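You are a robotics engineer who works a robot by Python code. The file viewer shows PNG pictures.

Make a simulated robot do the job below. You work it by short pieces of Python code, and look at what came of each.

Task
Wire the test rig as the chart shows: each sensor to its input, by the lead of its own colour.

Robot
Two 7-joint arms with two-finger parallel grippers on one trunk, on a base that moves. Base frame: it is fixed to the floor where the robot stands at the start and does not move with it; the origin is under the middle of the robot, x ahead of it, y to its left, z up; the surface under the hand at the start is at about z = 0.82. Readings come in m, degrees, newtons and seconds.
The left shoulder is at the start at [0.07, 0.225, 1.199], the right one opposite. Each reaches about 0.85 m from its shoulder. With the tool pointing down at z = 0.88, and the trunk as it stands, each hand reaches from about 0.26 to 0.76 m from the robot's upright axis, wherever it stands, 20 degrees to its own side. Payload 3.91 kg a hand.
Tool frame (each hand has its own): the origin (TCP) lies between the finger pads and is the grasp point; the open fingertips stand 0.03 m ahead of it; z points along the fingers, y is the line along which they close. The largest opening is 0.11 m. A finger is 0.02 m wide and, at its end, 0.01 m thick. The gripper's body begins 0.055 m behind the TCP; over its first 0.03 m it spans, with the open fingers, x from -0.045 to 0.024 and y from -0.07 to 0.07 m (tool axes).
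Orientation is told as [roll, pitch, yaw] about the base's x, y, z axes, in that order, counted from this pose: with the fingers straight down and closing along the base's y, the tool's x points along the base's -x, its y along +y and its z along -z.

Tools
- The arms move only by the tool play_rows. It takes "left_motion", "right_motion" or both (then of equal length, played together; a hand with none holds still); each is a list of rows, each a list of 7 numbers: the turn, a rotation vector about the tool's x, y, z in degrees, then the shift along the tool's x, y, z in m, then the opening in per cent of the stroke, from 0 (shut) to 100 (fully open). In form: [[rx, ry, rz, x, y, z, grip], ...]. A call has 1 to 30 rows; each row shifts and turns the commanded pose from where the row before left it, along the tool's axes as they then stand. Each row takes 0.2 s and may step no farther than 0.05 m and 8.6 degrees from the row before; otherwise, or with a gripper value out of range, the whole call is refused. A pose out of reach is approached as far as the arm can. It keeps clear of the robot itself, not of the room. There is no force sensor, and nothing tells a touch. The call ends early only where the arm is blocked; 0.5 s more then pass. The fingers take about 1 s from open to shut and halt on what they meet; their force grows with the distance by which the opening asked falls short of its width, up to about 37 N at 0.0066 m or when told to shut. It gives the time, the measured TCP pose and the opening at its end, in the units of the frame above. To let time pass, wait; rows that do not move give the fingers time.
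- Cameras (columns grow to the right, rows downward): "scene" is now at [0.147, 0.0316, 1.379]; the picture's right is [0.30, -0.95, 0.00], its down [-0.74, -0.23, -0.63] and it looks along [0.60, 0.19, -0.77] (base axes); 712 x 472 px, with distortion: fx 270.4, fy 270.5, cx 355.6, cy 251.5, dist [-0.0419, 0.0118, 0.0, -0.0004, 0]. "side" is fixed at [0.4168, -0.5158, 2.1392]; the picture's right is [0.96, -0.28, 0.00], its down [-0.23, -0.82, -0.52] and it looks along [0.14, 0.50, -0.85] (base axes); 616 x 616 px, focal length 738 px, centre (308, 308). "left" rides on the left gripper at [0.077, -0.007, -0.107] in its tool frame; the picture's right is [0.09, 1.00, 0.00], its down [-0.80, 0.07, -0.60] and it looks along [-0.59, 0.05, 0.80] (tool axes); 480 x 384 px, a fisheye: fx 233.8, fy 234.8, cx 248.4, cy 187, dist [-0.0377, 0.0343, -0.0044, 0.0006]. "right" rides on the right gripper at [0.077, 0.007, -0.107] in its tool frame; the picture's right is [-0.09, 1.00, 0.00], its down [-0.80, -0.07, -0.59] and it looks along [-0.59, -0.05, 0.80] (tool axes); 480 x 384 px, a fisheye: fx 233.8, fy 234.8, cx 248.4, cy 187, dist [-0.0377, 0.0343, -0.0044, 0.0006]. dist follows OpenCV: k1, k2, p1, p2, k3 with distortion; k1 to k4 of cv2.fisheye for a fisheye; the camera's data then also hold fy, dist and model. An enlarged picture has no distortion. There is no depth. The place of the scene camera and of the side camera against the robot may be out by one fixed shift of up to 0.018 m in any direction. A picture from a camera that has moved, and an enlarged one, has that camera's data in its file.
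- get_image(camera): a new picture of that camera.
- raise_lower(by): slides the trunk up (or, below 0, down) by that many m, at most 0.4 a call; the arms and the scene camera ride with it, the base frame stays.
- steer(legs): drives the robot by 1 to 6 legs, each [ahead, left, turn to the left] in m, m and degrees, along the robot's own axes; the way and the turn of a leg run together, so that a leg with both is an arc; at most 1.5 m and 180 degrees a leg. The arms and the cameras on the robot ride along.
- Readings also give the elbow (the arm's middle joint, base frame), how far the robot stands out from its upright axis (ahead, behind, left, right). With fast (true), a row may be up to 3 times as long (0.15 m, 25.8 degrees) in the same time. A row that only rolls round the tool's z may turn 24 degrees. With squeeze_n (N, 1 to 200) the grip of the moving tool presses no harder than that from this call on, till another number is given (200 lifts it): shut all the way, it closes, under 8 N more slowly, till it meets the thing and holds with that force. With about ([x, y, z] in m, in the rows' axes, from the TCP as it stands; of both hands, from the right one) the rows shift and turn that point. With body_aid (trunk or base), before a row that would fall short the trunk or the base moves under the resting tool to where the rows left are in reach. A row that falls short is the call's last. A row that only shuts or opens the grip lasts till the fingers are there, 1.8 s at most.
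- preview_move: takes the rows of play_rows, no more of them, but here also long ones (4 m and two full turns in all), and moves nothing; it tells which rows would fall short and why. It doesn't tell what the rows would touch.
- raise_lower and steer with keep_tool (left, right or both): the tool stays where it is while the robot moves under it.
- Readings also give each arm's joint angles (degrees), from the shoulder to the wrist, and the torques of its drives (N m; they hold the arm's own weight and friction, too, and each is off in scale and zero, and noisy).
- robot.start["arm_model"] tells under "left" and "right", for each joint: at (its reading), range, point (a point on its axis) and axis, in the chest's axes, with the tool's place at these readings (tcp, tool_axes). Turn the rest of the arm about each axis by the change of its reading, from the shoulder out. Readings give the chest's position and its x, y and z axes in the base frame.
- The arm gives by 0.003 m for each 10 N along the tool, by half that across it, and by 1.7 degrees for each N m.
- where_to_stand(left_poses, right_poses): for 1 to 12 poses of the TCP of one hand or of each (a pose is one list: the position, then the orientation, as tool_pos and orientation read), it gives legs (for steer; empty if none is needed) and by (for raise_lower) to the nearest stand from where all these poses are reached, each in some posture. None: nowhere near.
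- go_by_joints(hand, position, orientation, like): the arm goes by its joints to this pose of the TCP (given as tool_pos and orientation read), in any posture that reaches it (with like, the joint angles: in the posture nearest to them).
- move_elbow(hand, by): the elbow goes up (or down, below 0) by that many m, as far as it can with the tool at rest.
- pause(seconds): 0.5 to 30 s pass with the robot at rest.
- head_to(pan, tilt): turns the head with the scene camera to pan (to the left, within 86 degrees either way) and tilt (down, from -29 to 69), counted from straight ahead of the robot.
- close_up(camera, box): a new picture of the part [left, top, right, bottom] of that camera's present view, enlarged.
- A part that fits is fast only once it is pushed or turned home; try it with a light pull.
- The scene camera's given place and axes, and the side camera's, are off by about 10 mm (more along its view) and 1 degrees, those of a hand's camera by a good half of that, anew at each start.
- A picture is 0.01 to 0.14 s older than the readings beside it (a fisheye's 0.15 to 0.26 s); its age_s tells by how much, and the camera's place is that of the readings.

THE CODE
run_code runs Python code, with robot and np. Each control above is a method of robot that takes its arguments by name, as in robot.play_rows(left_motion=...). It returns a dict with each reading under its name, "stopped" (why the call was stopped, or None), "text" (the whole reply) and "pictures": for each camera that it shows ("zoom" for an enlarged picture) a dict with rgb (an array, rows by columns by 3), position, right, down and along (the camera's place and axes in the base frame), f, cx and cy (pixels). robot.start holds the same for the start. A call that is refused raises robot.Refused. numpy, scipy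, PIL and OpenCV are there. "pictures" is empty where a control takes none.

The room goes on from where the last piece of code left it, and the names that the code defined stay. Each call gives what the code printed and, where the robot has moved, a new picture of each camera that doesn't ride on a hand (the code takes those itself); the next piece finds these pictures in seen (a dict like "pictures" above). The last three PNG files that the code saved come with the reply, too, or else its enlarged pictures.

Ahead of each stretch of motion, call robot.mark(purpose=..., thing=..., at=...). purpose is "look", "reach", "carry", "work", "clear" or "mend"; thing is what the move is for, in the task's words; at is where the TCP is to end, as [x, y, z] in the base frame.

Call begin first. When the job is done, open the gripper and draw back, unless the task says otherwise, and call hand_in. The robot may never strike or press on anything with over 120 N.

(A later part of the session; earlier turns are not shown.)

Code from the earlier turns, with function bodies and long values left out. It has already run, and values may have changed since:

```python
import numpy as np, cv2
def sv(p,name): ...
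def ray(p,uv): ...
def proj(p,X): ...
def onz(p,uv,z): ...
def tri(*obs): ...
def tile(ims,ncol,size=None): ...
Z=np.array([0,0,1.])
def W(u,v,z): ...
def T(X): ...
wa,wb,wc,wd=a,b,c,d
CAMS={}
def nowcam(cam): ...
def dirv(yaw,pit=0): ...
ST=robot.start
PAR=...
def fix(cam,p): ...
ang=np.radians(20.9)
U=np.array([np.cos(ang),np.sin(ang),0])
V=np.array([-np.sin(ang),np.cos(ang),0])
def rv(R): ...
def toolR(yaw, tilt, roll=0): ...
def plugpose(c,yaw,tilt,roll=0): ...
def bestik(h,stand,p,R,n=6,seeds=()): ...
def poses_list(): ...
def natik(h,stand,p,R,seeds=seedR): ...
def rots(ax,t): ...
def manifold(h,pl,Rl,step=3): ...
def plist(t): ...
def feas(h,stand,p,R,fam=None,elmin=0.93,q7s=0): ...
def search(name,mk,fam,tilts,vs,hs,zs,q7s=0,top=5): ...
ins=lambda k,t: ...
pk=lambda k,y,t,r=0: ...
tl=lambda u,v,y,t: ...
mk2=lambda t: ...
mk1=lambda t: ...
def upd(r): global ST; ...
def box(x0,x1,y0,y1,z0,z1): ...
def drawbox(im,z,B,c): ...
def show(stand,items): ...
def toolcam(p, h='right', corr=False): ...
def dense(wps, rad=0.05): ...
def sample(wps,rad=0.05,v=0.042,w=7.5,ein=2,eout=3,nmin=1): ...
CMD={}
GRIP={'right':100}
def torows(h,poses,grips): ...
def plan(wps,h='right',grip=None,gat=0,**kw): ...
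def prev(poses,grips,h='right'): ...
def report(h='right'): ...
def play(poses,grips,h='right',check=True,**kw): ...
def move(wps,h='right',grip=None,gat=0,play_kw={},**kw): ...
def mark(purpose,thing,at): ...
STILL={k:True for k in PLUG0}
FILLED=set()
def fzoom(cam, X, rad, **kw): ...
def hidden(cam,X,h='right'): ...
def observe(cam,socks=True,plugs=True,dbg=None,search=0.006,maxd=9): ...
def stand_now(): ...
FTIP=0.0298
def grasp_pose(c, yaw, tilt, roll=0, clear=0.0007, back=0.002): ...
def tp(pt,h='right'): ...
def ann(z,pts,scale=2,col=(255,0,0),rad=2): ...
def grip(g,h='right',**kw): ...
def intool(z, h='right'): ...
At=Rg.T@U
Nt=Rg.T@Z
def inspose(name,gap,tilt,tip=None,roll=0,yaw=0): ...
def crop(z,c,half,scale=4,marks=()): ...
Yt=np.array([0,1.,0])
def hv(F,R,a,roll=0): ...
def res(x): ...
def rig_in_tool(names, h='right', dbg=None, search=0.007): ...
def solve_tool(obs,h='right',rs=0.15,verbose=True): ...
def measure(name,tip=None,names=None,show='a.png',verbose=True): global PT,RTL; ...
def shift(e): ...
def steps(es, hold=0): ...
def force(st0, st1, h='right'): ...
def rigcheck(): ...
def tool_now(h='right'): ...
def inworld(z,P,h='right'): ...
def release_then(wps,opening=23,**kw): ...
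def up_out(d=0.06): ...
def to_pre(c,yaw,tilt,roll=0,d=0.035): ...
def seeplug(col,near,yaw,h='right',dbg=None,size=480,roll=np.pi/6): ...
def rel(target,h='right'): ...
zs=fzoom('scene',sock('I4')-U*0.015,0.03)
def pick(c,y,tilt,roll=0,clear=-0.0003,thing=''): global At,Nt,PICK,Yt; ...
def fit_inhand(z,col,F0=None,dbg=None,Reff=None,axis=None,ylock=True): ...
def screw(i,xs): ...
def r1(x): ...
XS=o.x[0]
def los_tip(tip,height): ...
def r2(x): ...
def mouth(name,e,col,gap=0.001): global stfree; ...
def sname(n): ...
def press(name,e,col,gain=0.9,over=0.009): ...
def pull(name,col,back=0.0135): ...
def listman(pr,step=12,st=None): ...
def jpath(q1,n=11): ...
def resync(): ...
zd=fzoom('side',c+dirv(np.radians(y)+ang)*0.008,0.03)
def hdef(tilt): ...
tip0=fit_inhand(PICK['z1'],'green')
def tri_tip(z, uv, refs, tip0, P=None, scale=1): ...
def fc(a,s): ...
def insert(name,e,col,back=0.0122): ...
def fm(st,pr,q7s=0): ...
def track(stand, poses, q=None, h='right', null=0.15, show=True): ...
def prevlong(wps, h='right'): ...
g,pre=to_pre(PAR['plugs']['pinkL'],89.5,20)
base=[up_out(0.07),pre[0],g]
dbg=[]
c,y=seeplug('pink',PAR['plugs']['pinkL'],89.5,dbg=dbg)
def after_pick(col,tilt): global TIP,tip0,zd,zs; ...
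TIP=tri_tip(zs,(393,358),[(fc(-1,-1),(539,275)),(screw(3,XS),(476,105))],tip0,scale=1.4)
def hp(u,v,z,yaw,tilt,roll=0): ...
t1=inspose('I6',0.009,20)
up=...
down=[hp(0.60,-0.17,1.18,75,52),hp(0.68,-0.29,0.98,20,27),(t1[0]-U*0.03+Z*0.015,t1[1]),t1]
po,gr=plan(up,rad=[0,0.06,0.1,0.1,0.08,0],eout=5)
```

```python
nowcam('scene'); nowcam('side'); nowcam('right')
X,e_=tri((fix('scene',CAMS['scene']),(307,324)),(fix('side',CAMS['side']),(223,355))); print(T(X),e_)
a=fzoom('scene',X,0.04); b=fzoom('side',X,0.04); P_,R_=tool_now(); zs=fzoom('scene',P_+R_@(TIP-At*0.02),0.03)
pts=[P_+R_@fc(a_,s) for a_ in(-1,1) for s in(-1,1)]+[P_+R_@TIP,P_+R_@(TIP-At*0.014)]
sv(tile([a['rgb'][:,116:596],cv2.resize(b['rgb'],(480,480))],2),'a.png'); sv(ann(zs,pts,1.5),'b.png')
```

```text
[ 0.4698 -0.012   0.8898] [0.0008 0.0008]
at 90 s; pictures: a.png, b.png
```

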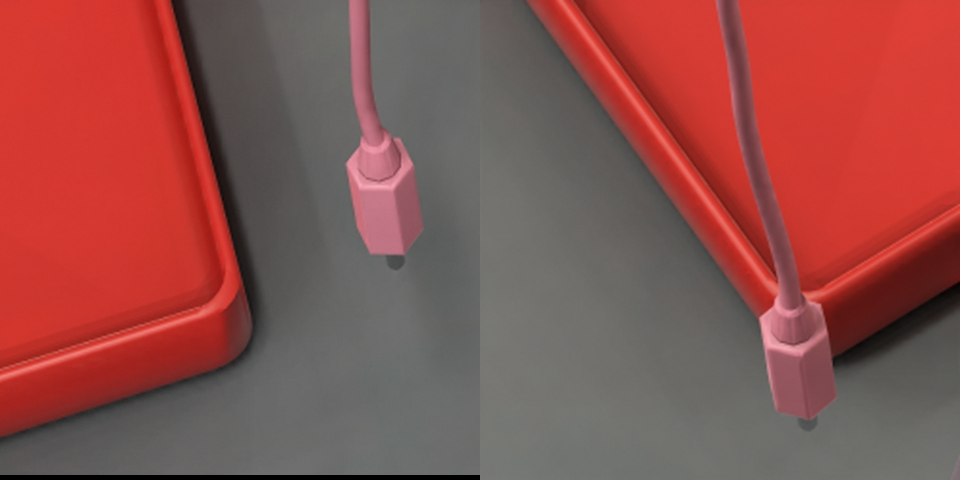

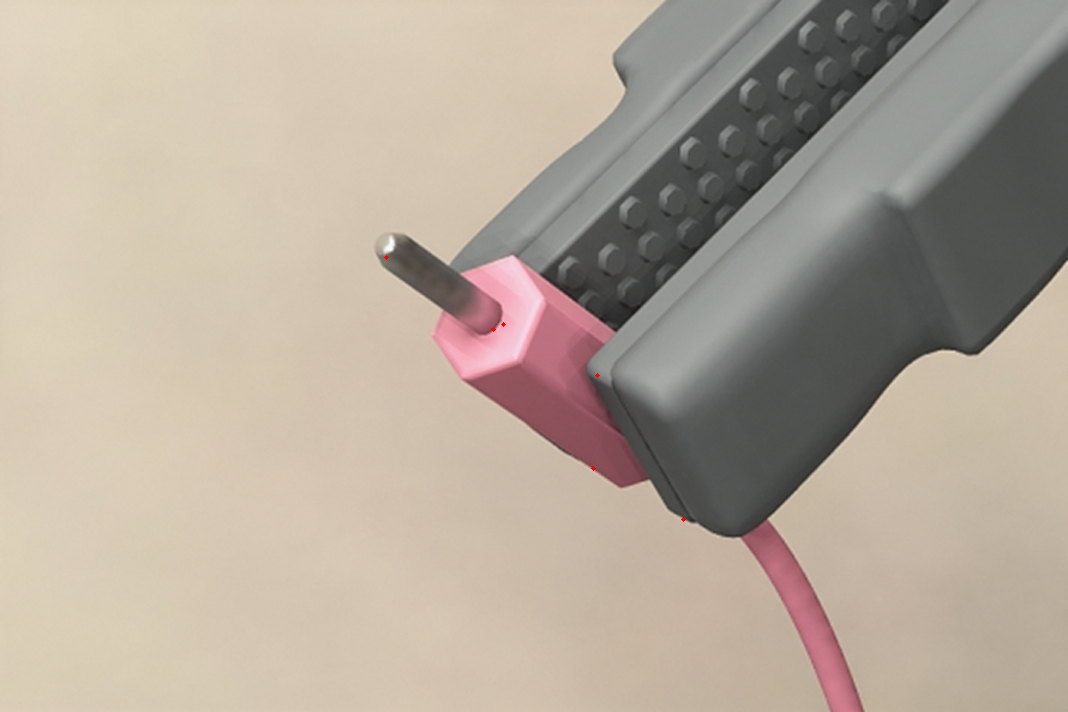

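```python
down=[hp(0.455,-0.045,1.24,120,70),hp(0.60,-0.185,1.16,75,52),hp(0.675,-0.29,0.98,20,27),(t1[0]-U*0.03+Z*0.015,t1[1]),t1]
po,gr=plan(down,rad=[0,0.025,0.1,0.1,0.02,0],eout=4); po+=[po[-1]]*2; gr+=[0]*2; print(len(po),prev(po,gr))
play(po,gr); stfree=ST
e=measure('I6')
```

```text
25 every row is in reach
["right joints allow a turn about the tool's z of: [60.0, -300.0]"]
t 94.6 tcp [ 0.7064 -0.3161  0.8774] grip 0.0107 read-cmd [-1.1 -0.7  1.1] cam-cmd [-1.   0.9 -0.1] rot [ 0.28 -0.09 -0.15]
  q [67.4, 99.4, -110.5, 76.7, -30.2, 3.7, 118.0] el [ 0.39 -0.35  1.3 ] chest z 1.301 tq [3.22, 7.04, 6.31, -1.2, 0.68, -0.16, -0.04]
seen ['I2', 'I3', 'I5', 'I8'] res mrad [0.05 0.07 0.18 0.11] dp [ 0.1  0.7 -0.1] dr [0.05 0.   0.01]
I6 tip-socket (in,left,up) mm [-9.92  0.81  0.47] axis yaw -0.10 pitch 0.09 seen-cmd [-0.96  0.73  0.41]
at 95 s; pictures: scene, side, a.png
```

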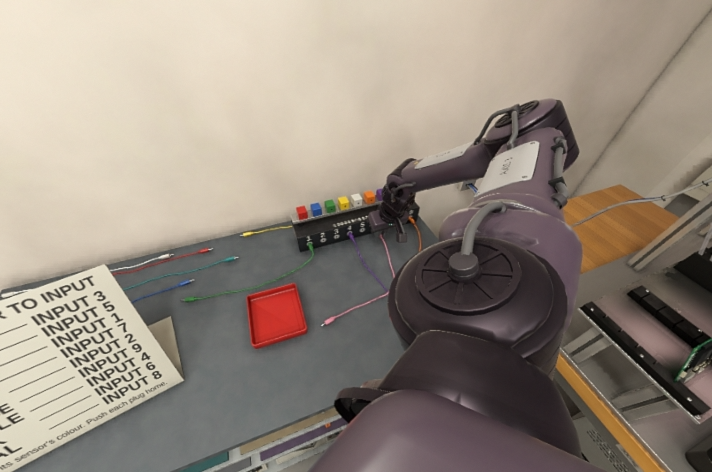

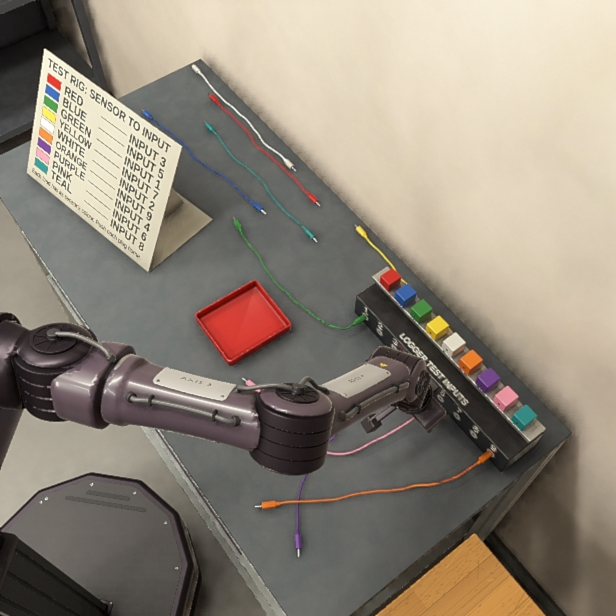

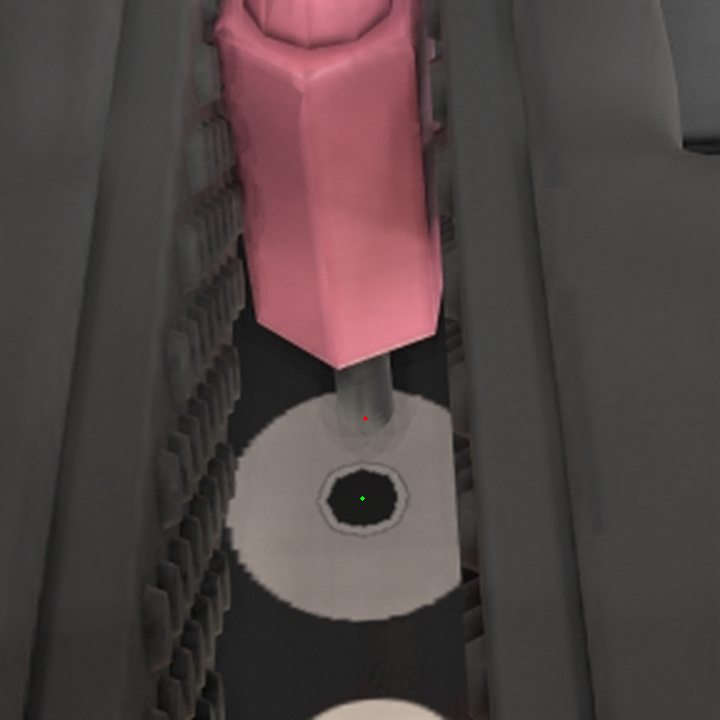

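```python
def nudge(dx,dy):
    # shift of the tip as seen in the 720 px check picture
    c=intool(CAMS['right']); return TIP+(c['right']*dx+c['down']*dy)*0.0035/56
TIP=nudge(0,5); e=measure('I6',show=None,verbose=False)
e3,ok=insert('I6',e,'pink')
```

```text
I6 tip-socket (in,left,up) mm [-9.74  0.79  0.73] axis yaw -0.10 pitch 0.09 seen-cmd [-0.96  0.73  0.41]
["right joints allow a turn about the tool's z of: [60.0, -290.0]"]
t 95.8 tcp [ 0.7172 -0.319   0.8755] grip 0.0107 read-cmd [ 1.  -2.9 -0.1] cam-cmd [-1.1 -1.  -0.8] rot [ 0.35 -0.08 -0.26]
  q [67.3, 97.8, -110.5, 74.1, -30.2, 4.9, 118.0] el [ 0.4  -0.34  1.3 ] chest z 1.301 tq [3.58, 6.03, 6.43, -1.91, 0.64, -0.07, 0.05]
seen ['I2', 'I3', 'I5', 'I8'] res mrad [0.11 0.15 0.07 0.01] dp [-1.4  1.8  1. ] dr [ 0.03 -0.    0.06]
I6 tip-socket (in,left,up) mm [-1.51 -0.84  0.15] axis yaw -0.10 pitch 0.09 seen-cmd [-1.47 -0.12  0.55]
["right joints allow a turn about the tool's z of: [50.0, -290.0]"]
t 96.9 tcp [ 0.7224 -0.3164  0.8758] grip 0.0107 read-cmd [-1.4 -1.   0.4] cam-cmd [-1.7 -1.  -1. ] rot [ 0.36  0.27 -0.23]
  q [67.3, 96.5, -110.2, 72.2, -31.0, 5.8, 117.8] el [ 0.4  -0.34  1.3 ] chest z 1.301 tq [5.53, 6.32, 7.93, -3.08, 1.4, -0.36, -0.07]
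I6 tip-socket (in,left,up) mm [ 4.15 -0.15 -0.69] axis yaw -0.10 pitch -0.28 seen-cmd [-3.14 -0.19  0.12]
force [ 2.2 -0.2  3.1]
["right joints allow a turn about the tool's z of: [50.0, -290.0]"]
t 98.1 tcp [ 0.7323 -0.317   0.8761] grip 0.0107 read-cmd [-8.4 -1.6  0.7] cam-cmd [-9.   0.6 -0.5] rot [ 0.2   1.16 -0.24]
  q [67.2, 93.5, -109.8, 67.5, -32.6, 8.3, 117.5] el [ 0.42 -0.33  1.3 ] chest z 1.2998 tq [8.65, 6.39, 10.54, -5.16, 3.79, -1.55, 0.1]
I6 tip-socket (in,left,up) mm [14.86 -0.13 -0.67] axis yaw -0.10 pitch -1.07 seen-cmd [-9.08 -0.13  0.68]
force [12.6 -0.9  1.8]
["right joints allow a turn about the tool's z of: [50.0, -290.0]"]
t 99.2 tcp [ 0.7314 -0.3163  0.8752] grip 0.0107 read-cmd [ 2.9 -0.9 -0.2] cam-cmd [ 2.9  1.1 -0.1] rot [ 0.16 -0.22 -0.37]
  q [66.9, 95.5, -109.7, 70.6, -30.8, 6.1, 118.0] el [ 0.41 -0.34  1.3 ] chest z 1.3003 tq [3.85, 6.5, 6.29, 0.31, 0.21, 0.55, -0.11]
I6 tip-socket (in,left,up) mm [14.78 -0.1  -0.45] axis yaw -0.28 pitch 0.21 seen-cmd [2.47 0.04 0.01]
force [-5.1  2.4  4.2]
HOLDS
at 99 s; pictures: scene, side, a.png
```

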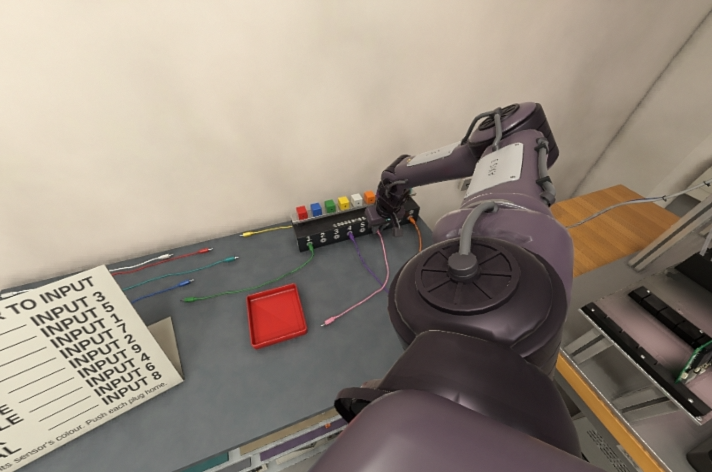

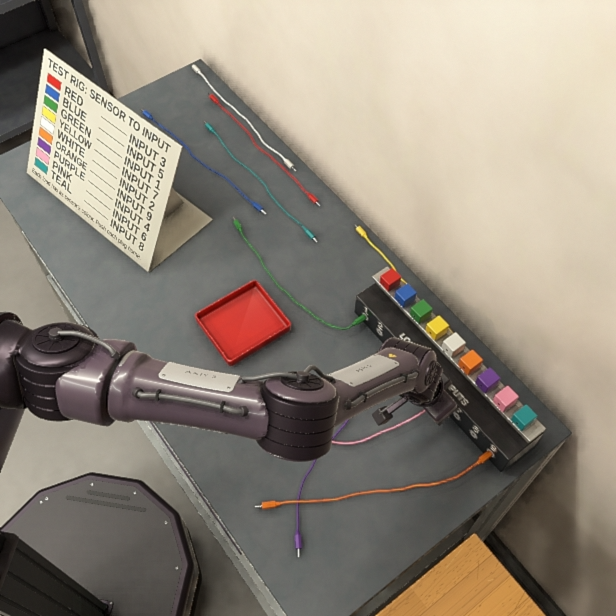

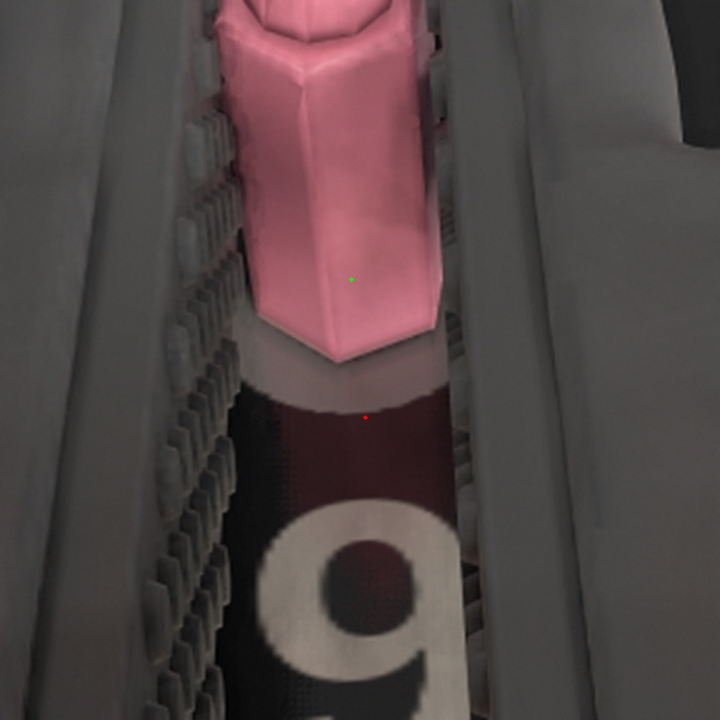

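```python
FILLED.add('I6'); PAR['zp']=0.8263; ZT=0.8205
def hdef(tilt=None):
    P_,R_=PICK['P']; return (PAR['zp']-(P_+R_[:,2]*FTIP)[2])
nowcam('scene'); nowcam('right')
X=onz(fix('scene',CAMS['scene']),(468,183),0.80); d=X-fix('scene',CAMS['scene'])['position']; X=fix('scene',CAMS['scene'])['position']+d*(0.935-fix('scene',CAMS['scene'])['position']@U)/(d@U); print(T(X))
oa=fzoom('scene',X,0.07); ob=fzoom('right',X,0.07)
print(proj(fix('right',CAMS['right']),X))
sv(tile([oa]+([ob] if ob else []),2),'a.png'); sv(cv2.resize(CAMS['right']['rgb'],None,fx=2,fy=2,interpolation=cv2.INTER_CUBIC),'b.png')
```

```text
[ 0.935  -0.8587  0.7878]
[ 24.4649 217.0797]
at 99 s; pictures: a.png, b.png
```

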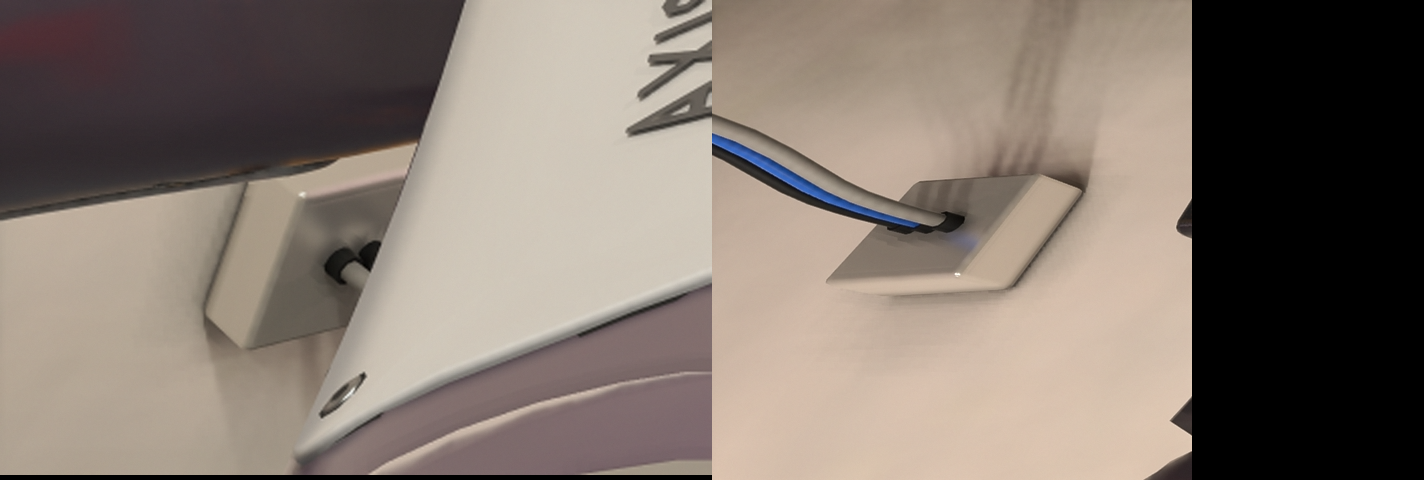

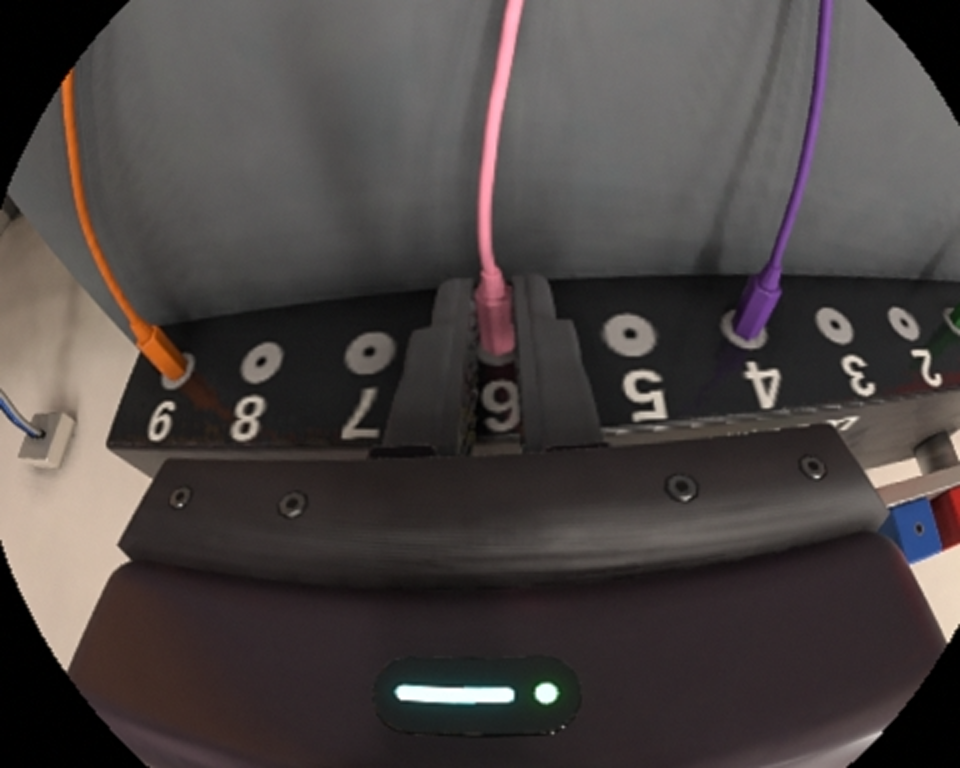

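```python
waf=fix('scene',wa)
for n,a,b,c_ in [('wall lower left',(206,315),(1083-712,191),(343,116)),('wall upper left',(248,181),(1012-712,289),(378,63)),('front upper left',(303,194),(957-712,274),(390,78)),('front lower left',(245,349),(1041-712,174),(353,127))]:
    X,e_=tri((oa,a),(ob,b),(waf,c_)); print(n,T(X),e_)
def hull_pts(w):
    B=[box(-0.01,0.01,s*w/2,s*(w/2+0.011),0.01,0.03) for s in(1,-1)]+[box(-0.011,0.011,s*w/2,s*(w/2+0.017),-0.055,0.01) for s in(1,-1)]
    B+=[box(-0.025,0.025,-0.062,0.062,-0.1,-0.055),box(-0.048,0,-0.025,0.025,-0.13,-0.06),box(-0.045,0.045,-0.045,0.045,-0.25,-0.1),box(0.06,0.105,-0.02,0.03,-0.14,-0.095)]
    return B
c=PAR['plugs']['yellowL'].copy(); c[2]=PAR['zp']; print(T(c))
for tilt,roll in((0,-15),(0,-20),(0,-25),(10,-20),(10,-15)):
    g=grasp_pose(c,87,tilt,roll,clear=0); print(tilt,roll,[round(float(T(g[0]+B@g[1].T)[:,0].max()),3) for B in hull_pts(0.02)])
```

```text
wall lower left [ 0.9342 -0.8061  0.7712] [0.0002 0.002  0.0019]
wall upper left [ 0.9282 -0.7964  0.8322] [0.0043 0.0023 0.0037]
front upper left [ 0.9135 -0.8065  0.829 ] [0.0003 0.0003 0.0005]
front lower left [ 0.9146 -0.8069  0.7709] [0.0005 0.0008 0.0006]
[0.8963 0.0929 0.8263]
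0 -15 [0.888, 0.917, 0.882, 0.918, 0.936, 0.9, 0.909, 0.881]
0 -20 [0.888, 0.917, 0.881, 0.916, 0.927, 0.892, 0.897, 0.869]
0 -25 [0.887, 0.915, 0.879, 0.912, 0.917, 0.883, 0.884, 0.858]
10 -20 [0.887, 0.916, 0.88, 0.914, 0.925, 0.888, 0.894, 0.872]
10 -15 [0.887, 0.917, 0.881, 0.917, 0.934, 0.897, 0.906, 0.882]
at 99 s; pictures: none, as the robot has not moved
```

```python
pf=intool(CAMS['right'])
for uv in((81,230),(419,212),(59,272),(444,256)):
    d=ray(pf,uv); o=pf['position']; print(o+d*(0.0234-o[0])/d[0])
tasks=dict(yel=(pk('yellowL',87,4,-22),0),I7=(ins('I7',4),0),teal=(pk('tealR',-90,12),0),I8=(ins('I8',12),0),blue=(pk('blueR',-82,12),0),I5=(ins('I5',12),0),red=(pk('redR',-90,4,12),0),I3=(ins('I3',4),0),white=(pk('whiteR',-90,4,18),0),I2=(ins('I2',4),0))
print(' '*26,' '.join('%5s'%k for k in tasks))
for st in [(0.003,0.06,52,1.2),(0.003,0.04,55,1.2),(0.003,0.05,60,1.22),(0.003,0.22,55,1.2),(0.003,0.22,60,1.22)]:
    for fam in('down','up'): print('%-22s%4s'%(st,fam),' '.join('%5.0f'%feas('right',st,*t[0],fam)[0] for t in tasks.values()))
st=(0.003,0.04,55,1.2); listman(pk('tealR',-90,12),st=st); print(); listman(ins('I8',12),step=20,st=st)
```

```text
[ 0.0234 -0.0552 -0.0571]
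[ 0.0234  0.0559 -0.0571]
[ 0.0234 -0.0543 -0.0749]
[ 0.0234  0.0546 -0.0748]
                             yel    I7  teal    I8  blue    I5   red    I3 white    I2
(0.003, 0.06, 52, 1.2)down    32    22    19    27    11    17    -9     9    -9     8
(0.003, 0.06, 52, 1.2)  up    19    32    -5    31    -5    37    -9    38    -9    36
(0.003, 0.04, 55, 1.2)down    33    22    18    27     9    16    -9     8    -9     7
(0.003, 0.04, 55, 1.2)  up    21    35    -5    35    -5    35    -9    37    -9    35
(0.003, 0.05, 60, 1.22)down    35    24    20    25    20    21    -9    11    -9    10
(0.003, 0.05, 60, 1.22)  up    24    26     2     9    -5    33    -9    38    -9    38
(0.003, 0.22, 55, 1.2)down    37    -9    15    -9     8    19    30    22    14    16
(0.003, 0.22, 55, 1.2)  up    27    -9    24    -9    24    12    16    36    -5    40
(0.003, 0.22, 60, 1.22)down    35    -9    18    -9    10     6    32    24    19    22
(0.003, 0.22, 60, 1.22)  up    27    -9    24    -9    26    -4    18    31     4    40
[ 57.  28.   2.  26.  38. -93.  81.] [0.48 0.08 1.07]
[ 52.  29.   5.  33.  25. -96.  93.] [0.47 0.06 1.06]
[ 50.  30.   8.  37.  11. -97. 105.] [0.47 0.05 1.05]
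[ 49.  30.  10.  37.  -3. -97. 117.] [0.47 0.05 1.05]
[ 50.  31.  12.  36. -17. -97. 129.] [0.48 0.04 1.05]
[ 53.  33.  12.  31. -30. -95. 141.] [0.49 0.04 1.07]
[ 59.  36.   7.  21. -43. -91. 153.] [0.5  0.04 1.09]

[ 151.   83.   83.   36.   53.   34. -171.] [ 0.48 -0.2   1.21]
[  26.   72.  102.   18.   69.  -58. -111.] [ 0.48 -0.18  1.13]
[ 13.  60.  91.  35.  54. -82. -91.] [ 0.47 -0.17  1.07]
[  7.  54.  91.  45.  34. -88. -71.] [ 0.45 -0.17  1.04]
[  3.  51.  95.  50.  12. -90. -51.] [ 0.43 -0.17  1.02]
[  0.  50. 100.  50. -11. -91. -31.] [ 0.43 -0.18  1.02]
[ -4.  53. 104.  45. -33. -89. -11.] [ 0.42 -0.19  1.03]
[-13.  57. 107.  36. -53. -82.   9.] [ 0.42 -0.22  1.06]
[-32.  66. 103.  19. -68. -60.  29.] [ 0.43 -0.25  1.12]
[ -29.   97.  -97.   36.   53.   34. -171.] [ 0.48 -0.2   1.21]
[167. 123. -73.  36. -53. -82.   9.] [ 0.42 -0.22  1.06]
[148. 114. -77.  19. -68. -60.  29.] [ 0.43 -0.25  1.12]
[ 110.  101. -128.   18.  -69.   21.   69.] [ 0.45 -0.23  1.17]
[  77.  104. -116.   35.  -54.   33.   89.] [ 0.44 -0.25  1.2 ]
[  54.  106. -111.   45.  -34.   41.  109.] [ 0.43 -0.25  1.23]
[  34.  107. -108.   50.  -12.   45.  129.] [ 0.44 -0.24  1.25]
[  16.  105. -107.   50.   11.   45.  149.] [ 0.46 -0.22  1.26]
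[  -3.  102. -105.   45.   33.   41.  169.] [ 0.47 -0.21  1.24]
at 99 s; pictures: none, as the robot has not moved
```

```python
for st in [(0.003,0.04,55,1.2),(0.003,0.05,55,1.16),(0.003,0.07,55,1.18),(0.003,0.05,60,1.18)]:
    print(st,[(t,r,round(feas('right',st,*pk('tealR',-90,t,r),'up',q7s=-1)[0])) for t,r in((12,0),(12,8),(8,12),(4,12))],'I8',[round(feas('right',st,*ins('I8',t),'up')[0]) for t in(12,8,4)],'I7',round(feas('right',st,*ins('I7',4),'up')[0]),'yel',round(feas('right',st,*pk('yellowL',87,4,-20),'up')[0]))
print(feas('right',(0.003,0.05,55,1.16),*pk('tealR',-90,8,12),'up',q7s=-1)); print(feas('right',(0.003,0.05,55,1.16),*pk('yellowL',87,4,-20),'up'))
```

```text
(0.003, 0.04, 55, 1.2) [(12, 0, -5), (12, 8, 20), (8, 12, 28), (4, 12, 28)] I8 [35, 30, 23] I7 35 yel 15
(0.003, 0.05, 55, 1.16) [(12, 0, 2), (12, 8, 25), (8, 12, 29), (4, 12, 27)] I8 [36, 31, 24] I7 36 yel 20
(0.003, 0.07, 55, 1.18) [(12, 0, 5), (12, 8, 26), (8, 12, 29), (4, 12, 29)] I8 [28, 21, 12] I7 30 yel 21
(0.003, 0.05, 60, 1.18) [(12, 0, 10), (12, 8, 26), (8, 12, 29), (4, 12, 29)] I8 [25, 19, 8] I7 32 yel 23
(np.float64(29.196555250853155), array([ 98.,  11., 118.,  55.,  54.,  27., -19.]), array([0.46, 0.17, 1.19]))
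(np.float64(20.33584769880484), array([  95.,   58., -125.,   35.,  -54.,   16.,   45.]), array([ 0.53, -0.02,  1.16]))
at 99 s; pictures: none, as the robot has not moved
```

```python
def goto_stand(u,v,h,z=None,keep=None):
    s=stand_now(); x,y_,hd=ST['robot x, y, heading']; cur=T(np.array([x,y_,0])); du,dv=u-cur[0],v-cur[1]; dh=h-s[2]; m=np.radians(s[2]+dh/2)
    if abs(du)+abs(dv)>0.005 or abs(dh)>1:
        kw={} if keep is None else dict(keep_tool=keep)
        upd(robot.steer(legs=[[float(du*np.cos(m)+dv*np.sin(m)),float(-du*np.sin(m)+dv*np.cos(m)),float(dh)]],**kw))
    if z is not None and abs(z-s[3])>0.005: upd(robot.raise_lower(by=float(z-s[3])))
    resync(); x,y_,hd=ST['robot x, y, heading']; print('base',T(np.array([x,y_,0]))[:2],'heading',hd-np.degrees(ang),'chest',np.array(stand_now())); report()
cY=PAR['plugs']['yellowL'].copy(); cY[2]=PAR['zp']; g=grasp_pose(cY,87,4,-20,clear=0,back=0.004)
mark('clear','pink plug in input 6',up_out()[0]); grip(23)
mark('reach','yellow lead',g[0])
po,gr=plan([up_out(0.08),(W(0.70,-0.14,1.09),toolR(55,10,-8))],rad=[0,0.05,0],grip=17,gat=1.2); print(len(po)); play(po,gr)
goto_stand(0.0,0.055,55,1.18)
pre=[(g[0]-g[1][:,2]*0.085,g[1]),(g[0]-g[1][:,2]*0.035,g[1])]
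po,gr=plan(pre,rad=[0,0.04,0]); print(len(po),prev(po,gr),prevlong(pre+[g]))
```

```text
t 100.3 tcp [ 0.7292 -0.316   0.8738] grip 0.0254 read-cmd [ 0.7 -0.6 -1.6] cam-cmd [-0.4  1.3  0.1] rot [ 0.24 -0.16 -0.34]
  q [66.9, 95.7, -109.8, 71.0, -30.8, 6.0, 118.1] el [ 0.41 -0.34  1.3 ] chest z 1.3002 tq [4.01, 6.9, 6.67, -1.56, 0.52, -0.1, -0.12]
12
["right joints allow a turn about the tool's z of: [90.0, -280.0]"]
t 103.1 tcp [ 0.6996 -0.1406  1.0893] grip 0.0184 read-cmd [-0.4 -0.6 -0.7] cam-cmd [ 0.1 -2.3 -0.4] rot [ 0.25 -0.05 -0.34]
  q [55.0, 95.5, -49.6, 90.6, -83.4, -1.7, 74.6] el [ 0.41 -0.33  1.32] chest z 1.3019 tq [7.17, 7.95, 8.06, 0.04, 0.31, 0.0, -0.03]
base [0.0002 0.0549] heading 55.1 chest [ 0.0036  0.0553 55.1     1.1791]
t 106.9 tcp [0.7139 0.0488 0.9672] grip 0.0184 read-cmd [ 0.1 -0.8 -0.6] cam-cmd [-0.1  0.8  0.6] rot [-0.02 -0.02 -0.03]
  q [55.3, 95.5, -49.7, 90.8, -83.5, -1.8, 74.8] el [ 0.47 -0.19  1.2 ] chest z 1.1791 tq [6.14, 7.68, 8.03, 0.02, 0.47, -0.04, 0.02]
8 every row is in reach right hand would fall short: row 6 (row 6: joint 1 at its end (1 is at the shoulder); short by 0.019 m and 0.0 degrees; another posture of the arm reaches the last pose; with body_aid the robot looks for a place from which the row @[0.89 0.09 0.85]
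at 107 s; pictures: scene, side
```

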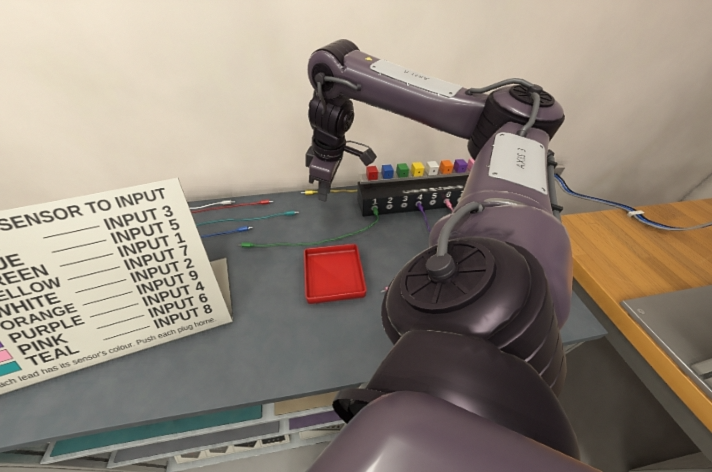

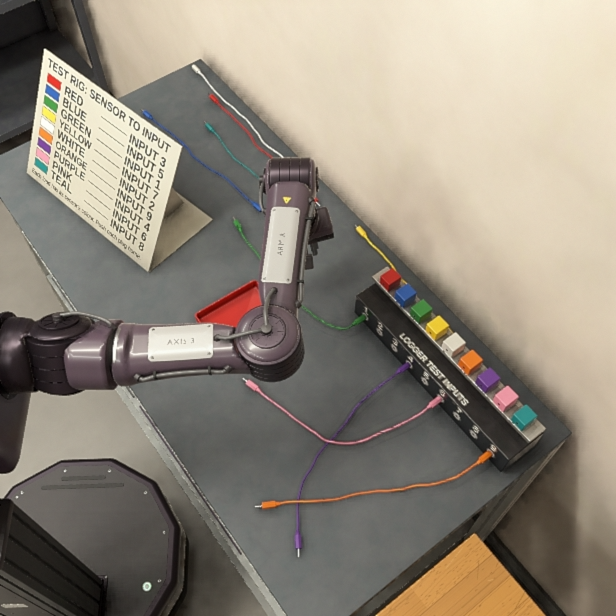

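```python
listman(g,step=15)
def tryp(wps,**kw):
    po,gr=plan(wps,**kw); return len(po),prev(po,gr)[:170]
print(tryp(pre+[g],rad=0.03))
for mid in [(W(0.80,0.10,0.93),toolR(87,4,-20)),(W(0.76,0.17,0.93),toolR(87,4,-15)),(W(0.78,0.14,0.92),toolR(87,15,-25)),(W(0.78,0.05,0.92),toolR(80,15,-30)),(W(0.80,0.16,0.95),toolR(87,4,-10))]:
    print(T(mid[0]),tryp([mid]+pre[1:]+[g],rad=0.03))
```

```text
[  78.   32.   85.   22.   64.  -15. -171.] [0.51 0.07 1.13]
[  70.   30.   63.   25.   62.  -38. -156.] [0.5  0.08 1.1 ]
[  61.   29.   47.   31.   56.  -56. -141.] [0.49 0.08 1.07]
[  53.   29.   38.   38.   45.  -68. -126.] [0.48 0.07 1.04]
[  47.   30.   35.   44.   33.  -74. -111.] [0.47 0.05 1.02]
[ 42.  31.  34.  47.  18. -77. -96.] [0.47 0.04 1.  ]
[ 39.  33.  33.  49.   3. -78. -81.] [0.47 0.02 1.  ]
[ 38.  35.  33.  48. -12. -78. -66.] [0.47 0.01 1.  ]
[ 38.  39.  30.  45. -27. -75. -51.] [ 0.48 -0.01  1.01]
[ 40.  44.  24.  41. -41. -70. -36.] [ 0.49 -0.02  1.03]
[ 44.  50.  10.  34. -52. -61. -21.] [ 0.5  -0.03  1.06]
[ 54.  55. -15.  27. -60. -46.  -6.] [ 0.52 -0.03  1.09]
[ 68.  57. -51.  22. -64. -24.   9.] [ 0.52 -0.02  1.12]
[ 78.  58. -84.  25. -62.  -3.  24.] [ 0.53 -0.02  1.14]
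[  87.   58. -113.   31.  -56.   12.   39.] [ 0.53 -0.02  1.16]
[  97.   57. -139.   38.  -45.   22.   54.] [ 0.53 -0.02  1.18]
[102.  37. 146.  45.  27.  30. 129.] [0.52 0.06 1.21]
[ 96.  34. 134.  41.  41.  25. 144.] [0.51 0.07 1.19]
[ 90.  33. 121.  34.  52.  16. 159.] [0.51 0.08 1.17]
(9, 'right hand would fall short: row 8, 9 (row 8: joint 1 at its end (1 is at the shoulder); short by 0.007 m and 0.0 degrees; another posture of the arm reaches the last pos')
[0.8  0.1  0.93] (9, 'every row is in reach')
[0.76 0.17 0.93] (10, 'right hand would fall short: row 9, 10 (row 9: joint 1 at its end (1 is at the shoulder); short by 0.005 m and 0.0 degrees; another posture of the arm reaches the last po')
[0.78 0.14 0.92] (10, 'every row is in reach')
[0.78 0.05 0.92] (10, 'every row is in reach')
[0.8  0.16 0.95] (10, 'right hand would fall short: row 9, 10 (row 9: joint 1 at its end (1 is at the shoulder); short by 0.006 m and 0.0 degrees; another posture of the arm reaches the last po')
at 107 s; pictures: scene, side
```

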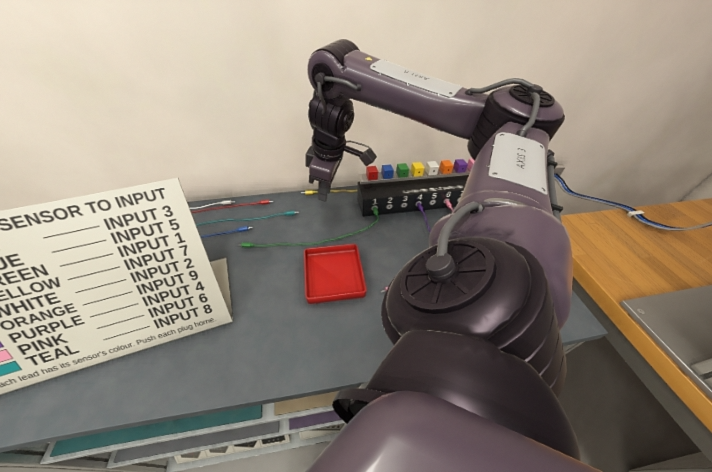

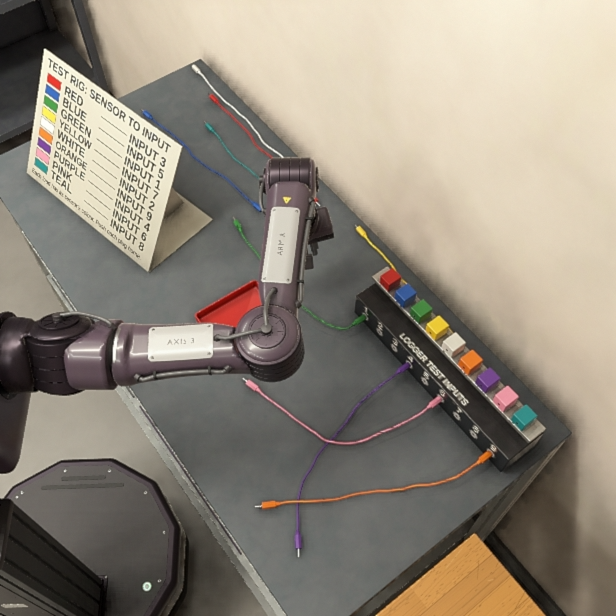

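```python
mid=(W(0.78,0.09,0.92),toolR(85,14,-27)); print(tryp([mid]+pre[1:]+[g],rad=0.03,v=0.025))
po,gr=plan([mid]+pre[1:],rad=0.03,v=0.025); po+=[po[-1]]; gr+=gr[-1:]; print(len(po)); play(po,gr)
dbg=[]; c,y=seeplug('yellow',cY,87,dbg=dbg); nowcam('side'); nowcam('scene')
sv(tile([dbg[0],cv2.resize(fzoom('side',cY+Z*0.08,0.13)['rgb'],(480,480)),fzoom('scene',cY+Z*0.05,0.1)['rgb'][:,116:596]],3),'a.png')
g=grasp_pose(c,y,4,-20,clear=0,back=0.004); print(tryp([rel(g)],v=0.02))
```

```text
(12, 'every row is in reach')
12
["right joints allow a turn about the tool's z of: [360.0, -210.0]"]
t 109.6 tcp [0.8745 0.0859 0.8861] grip 0.0184 read-cmd [ 0.8  0.3 -1.1] cam-cmd [ 1.4  0.7 -1.1] rot [-0.05  0.06  0.04]
  q [67.9, 63.6, -54.5, 34.7, -69.4, -22.0, 18.1] el [ 0.52 -0.05  1.13] chest z 1.1798 tq [12.57, 6.68, 5.09, 3.32, 0.74, -0.03, 0.01]
plug [0.8985 0.0922 0.8263] yaw 87.2 fit 0.13 off [ 2.2 -0.7  0. ]
(4, 'every row is in reach')
at 110 s; pictures: scene, side, a.png
```

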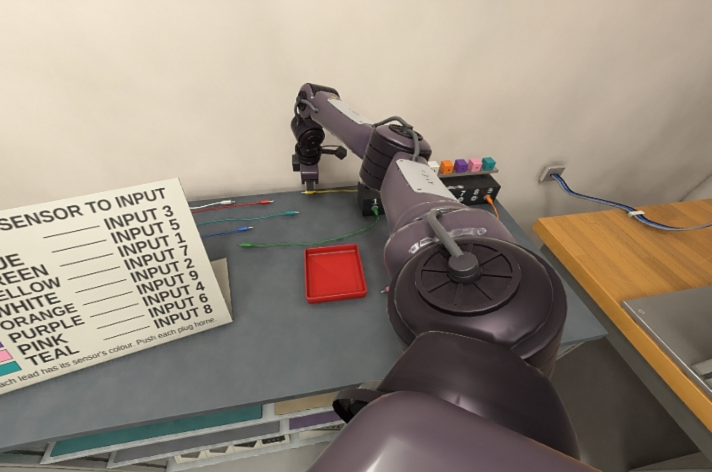

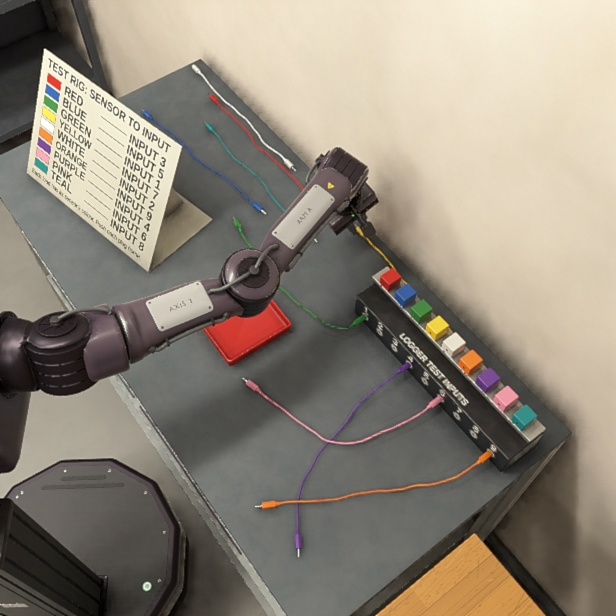

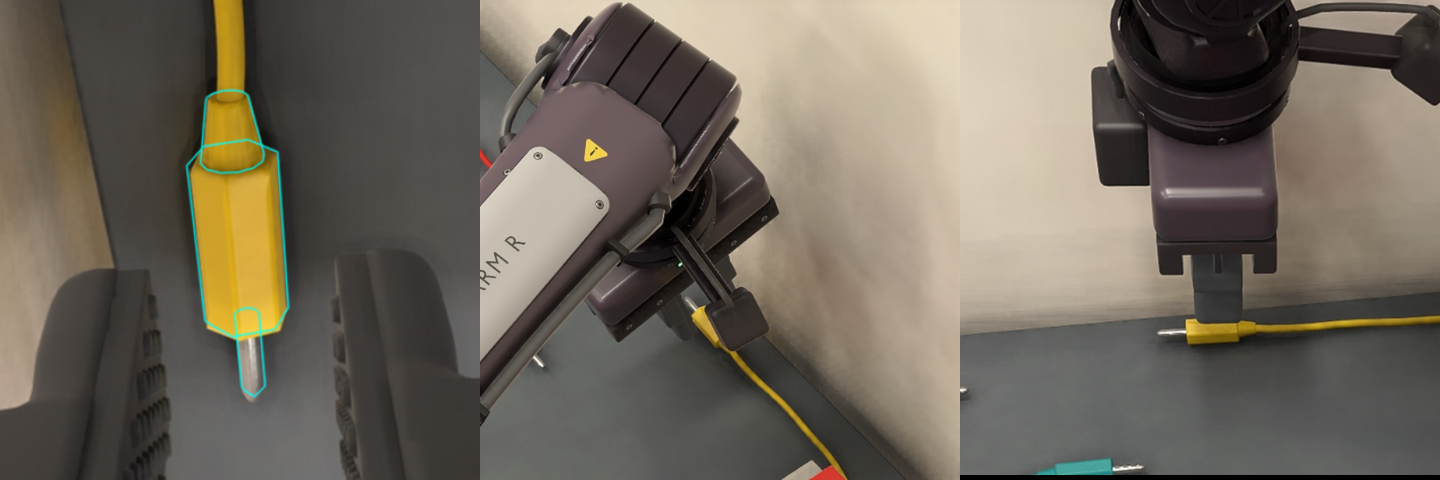

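```python
def pick(c,y,tilt,roll=0,clear=-0.0005,thing='',back=0.002):
    global At,Nt,Yt,PICK
    g=grasp_pose(c,y,tilt,roll,clear=clear,back=back); mark('reach',thing,g[0])
    po,gr=plan([rel(g)],v=0.02,ein=1,eout=2); play(po,gr)
    z0=fzoom('right',tp([-0.008,0,0.032]),0.026)
    grip(0); z1=fzoom('right',tp([-0.008,0,0.032]),0.026)
    R=toolR(0,tilt,0); At=R.T@U; Nt=R.T@Z; Yt=R.T@V
    nowcam('scene'); zs=fzoom('scene',c+dirv(np.radians(y)+ang)*0.008,0.03)
    PICK=dict(z0=z0,z1=z1,zs=zs,P=tool_now(),w=ST['right_grip_width'],c=c,y=y,tilt=tilt,roll=roll)
    sv(tile([z0,z1]+([zs['rgb'][:,116:596]] if zs else []),3),'a.png')
def hdef(tilt=None):
    P_,R_=PICK['P']; return (PAR['zp']-(P_+R_[:,2]*FTIP)[2])/np.cos(np.radians(PICK['roll']))
pick(c,y,4,-20,clear=-0.0008,thing='yellow lead',back=0.004); STILL['yellowL']=False
after_pick('yellow',4); print('height from readings',hdef())
```

```text
["right joints allow a turn about the tool's z of: [360.0, -230.0]"]
t 110.7 tcp [0.8861 0.0866 0.854 ] grip 0.0184 read-cmd [-1.1  0.5 -0.7] cam-cmd [0.8 3.1 1.3] rot [ 0.05 -0.   -0.29]
  q [69.8, 57.0, -56.1, 20.9, -63.7, -20.2, 9.8] el [ 0.52 -0.02  1.13] chest z 1.1797 tq [13.73, 4.63, 3.23, 2.93, 0.74, 0.07, 0.02]
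t 111.4 tcp [0.8887 0.0865 0.8546] grip 0.0107 read-cmd [ 1.5  0.3 -0.1] cam-cmd [ 1.1  1.5 -0.2] rot [-0.07  0.21 -0.23]
  q [70.2, 56.6, -56.3, 19.9, -63.6, -20.1, 9.2] el [ 0.52 -0.02  1.13] chest z 1.1797 tq [12.92, 5.87, 3.43, 2.42, 0.56, 0.11, 0.01]
in hand: ahead 30.75 side -0.19 height -2.89 roll 6 rms 0.044
ahead 0.0285604335743531
height from readings -0.00030714757699596047
at 111 s; pictures: scene, side, a.png, b.png
```

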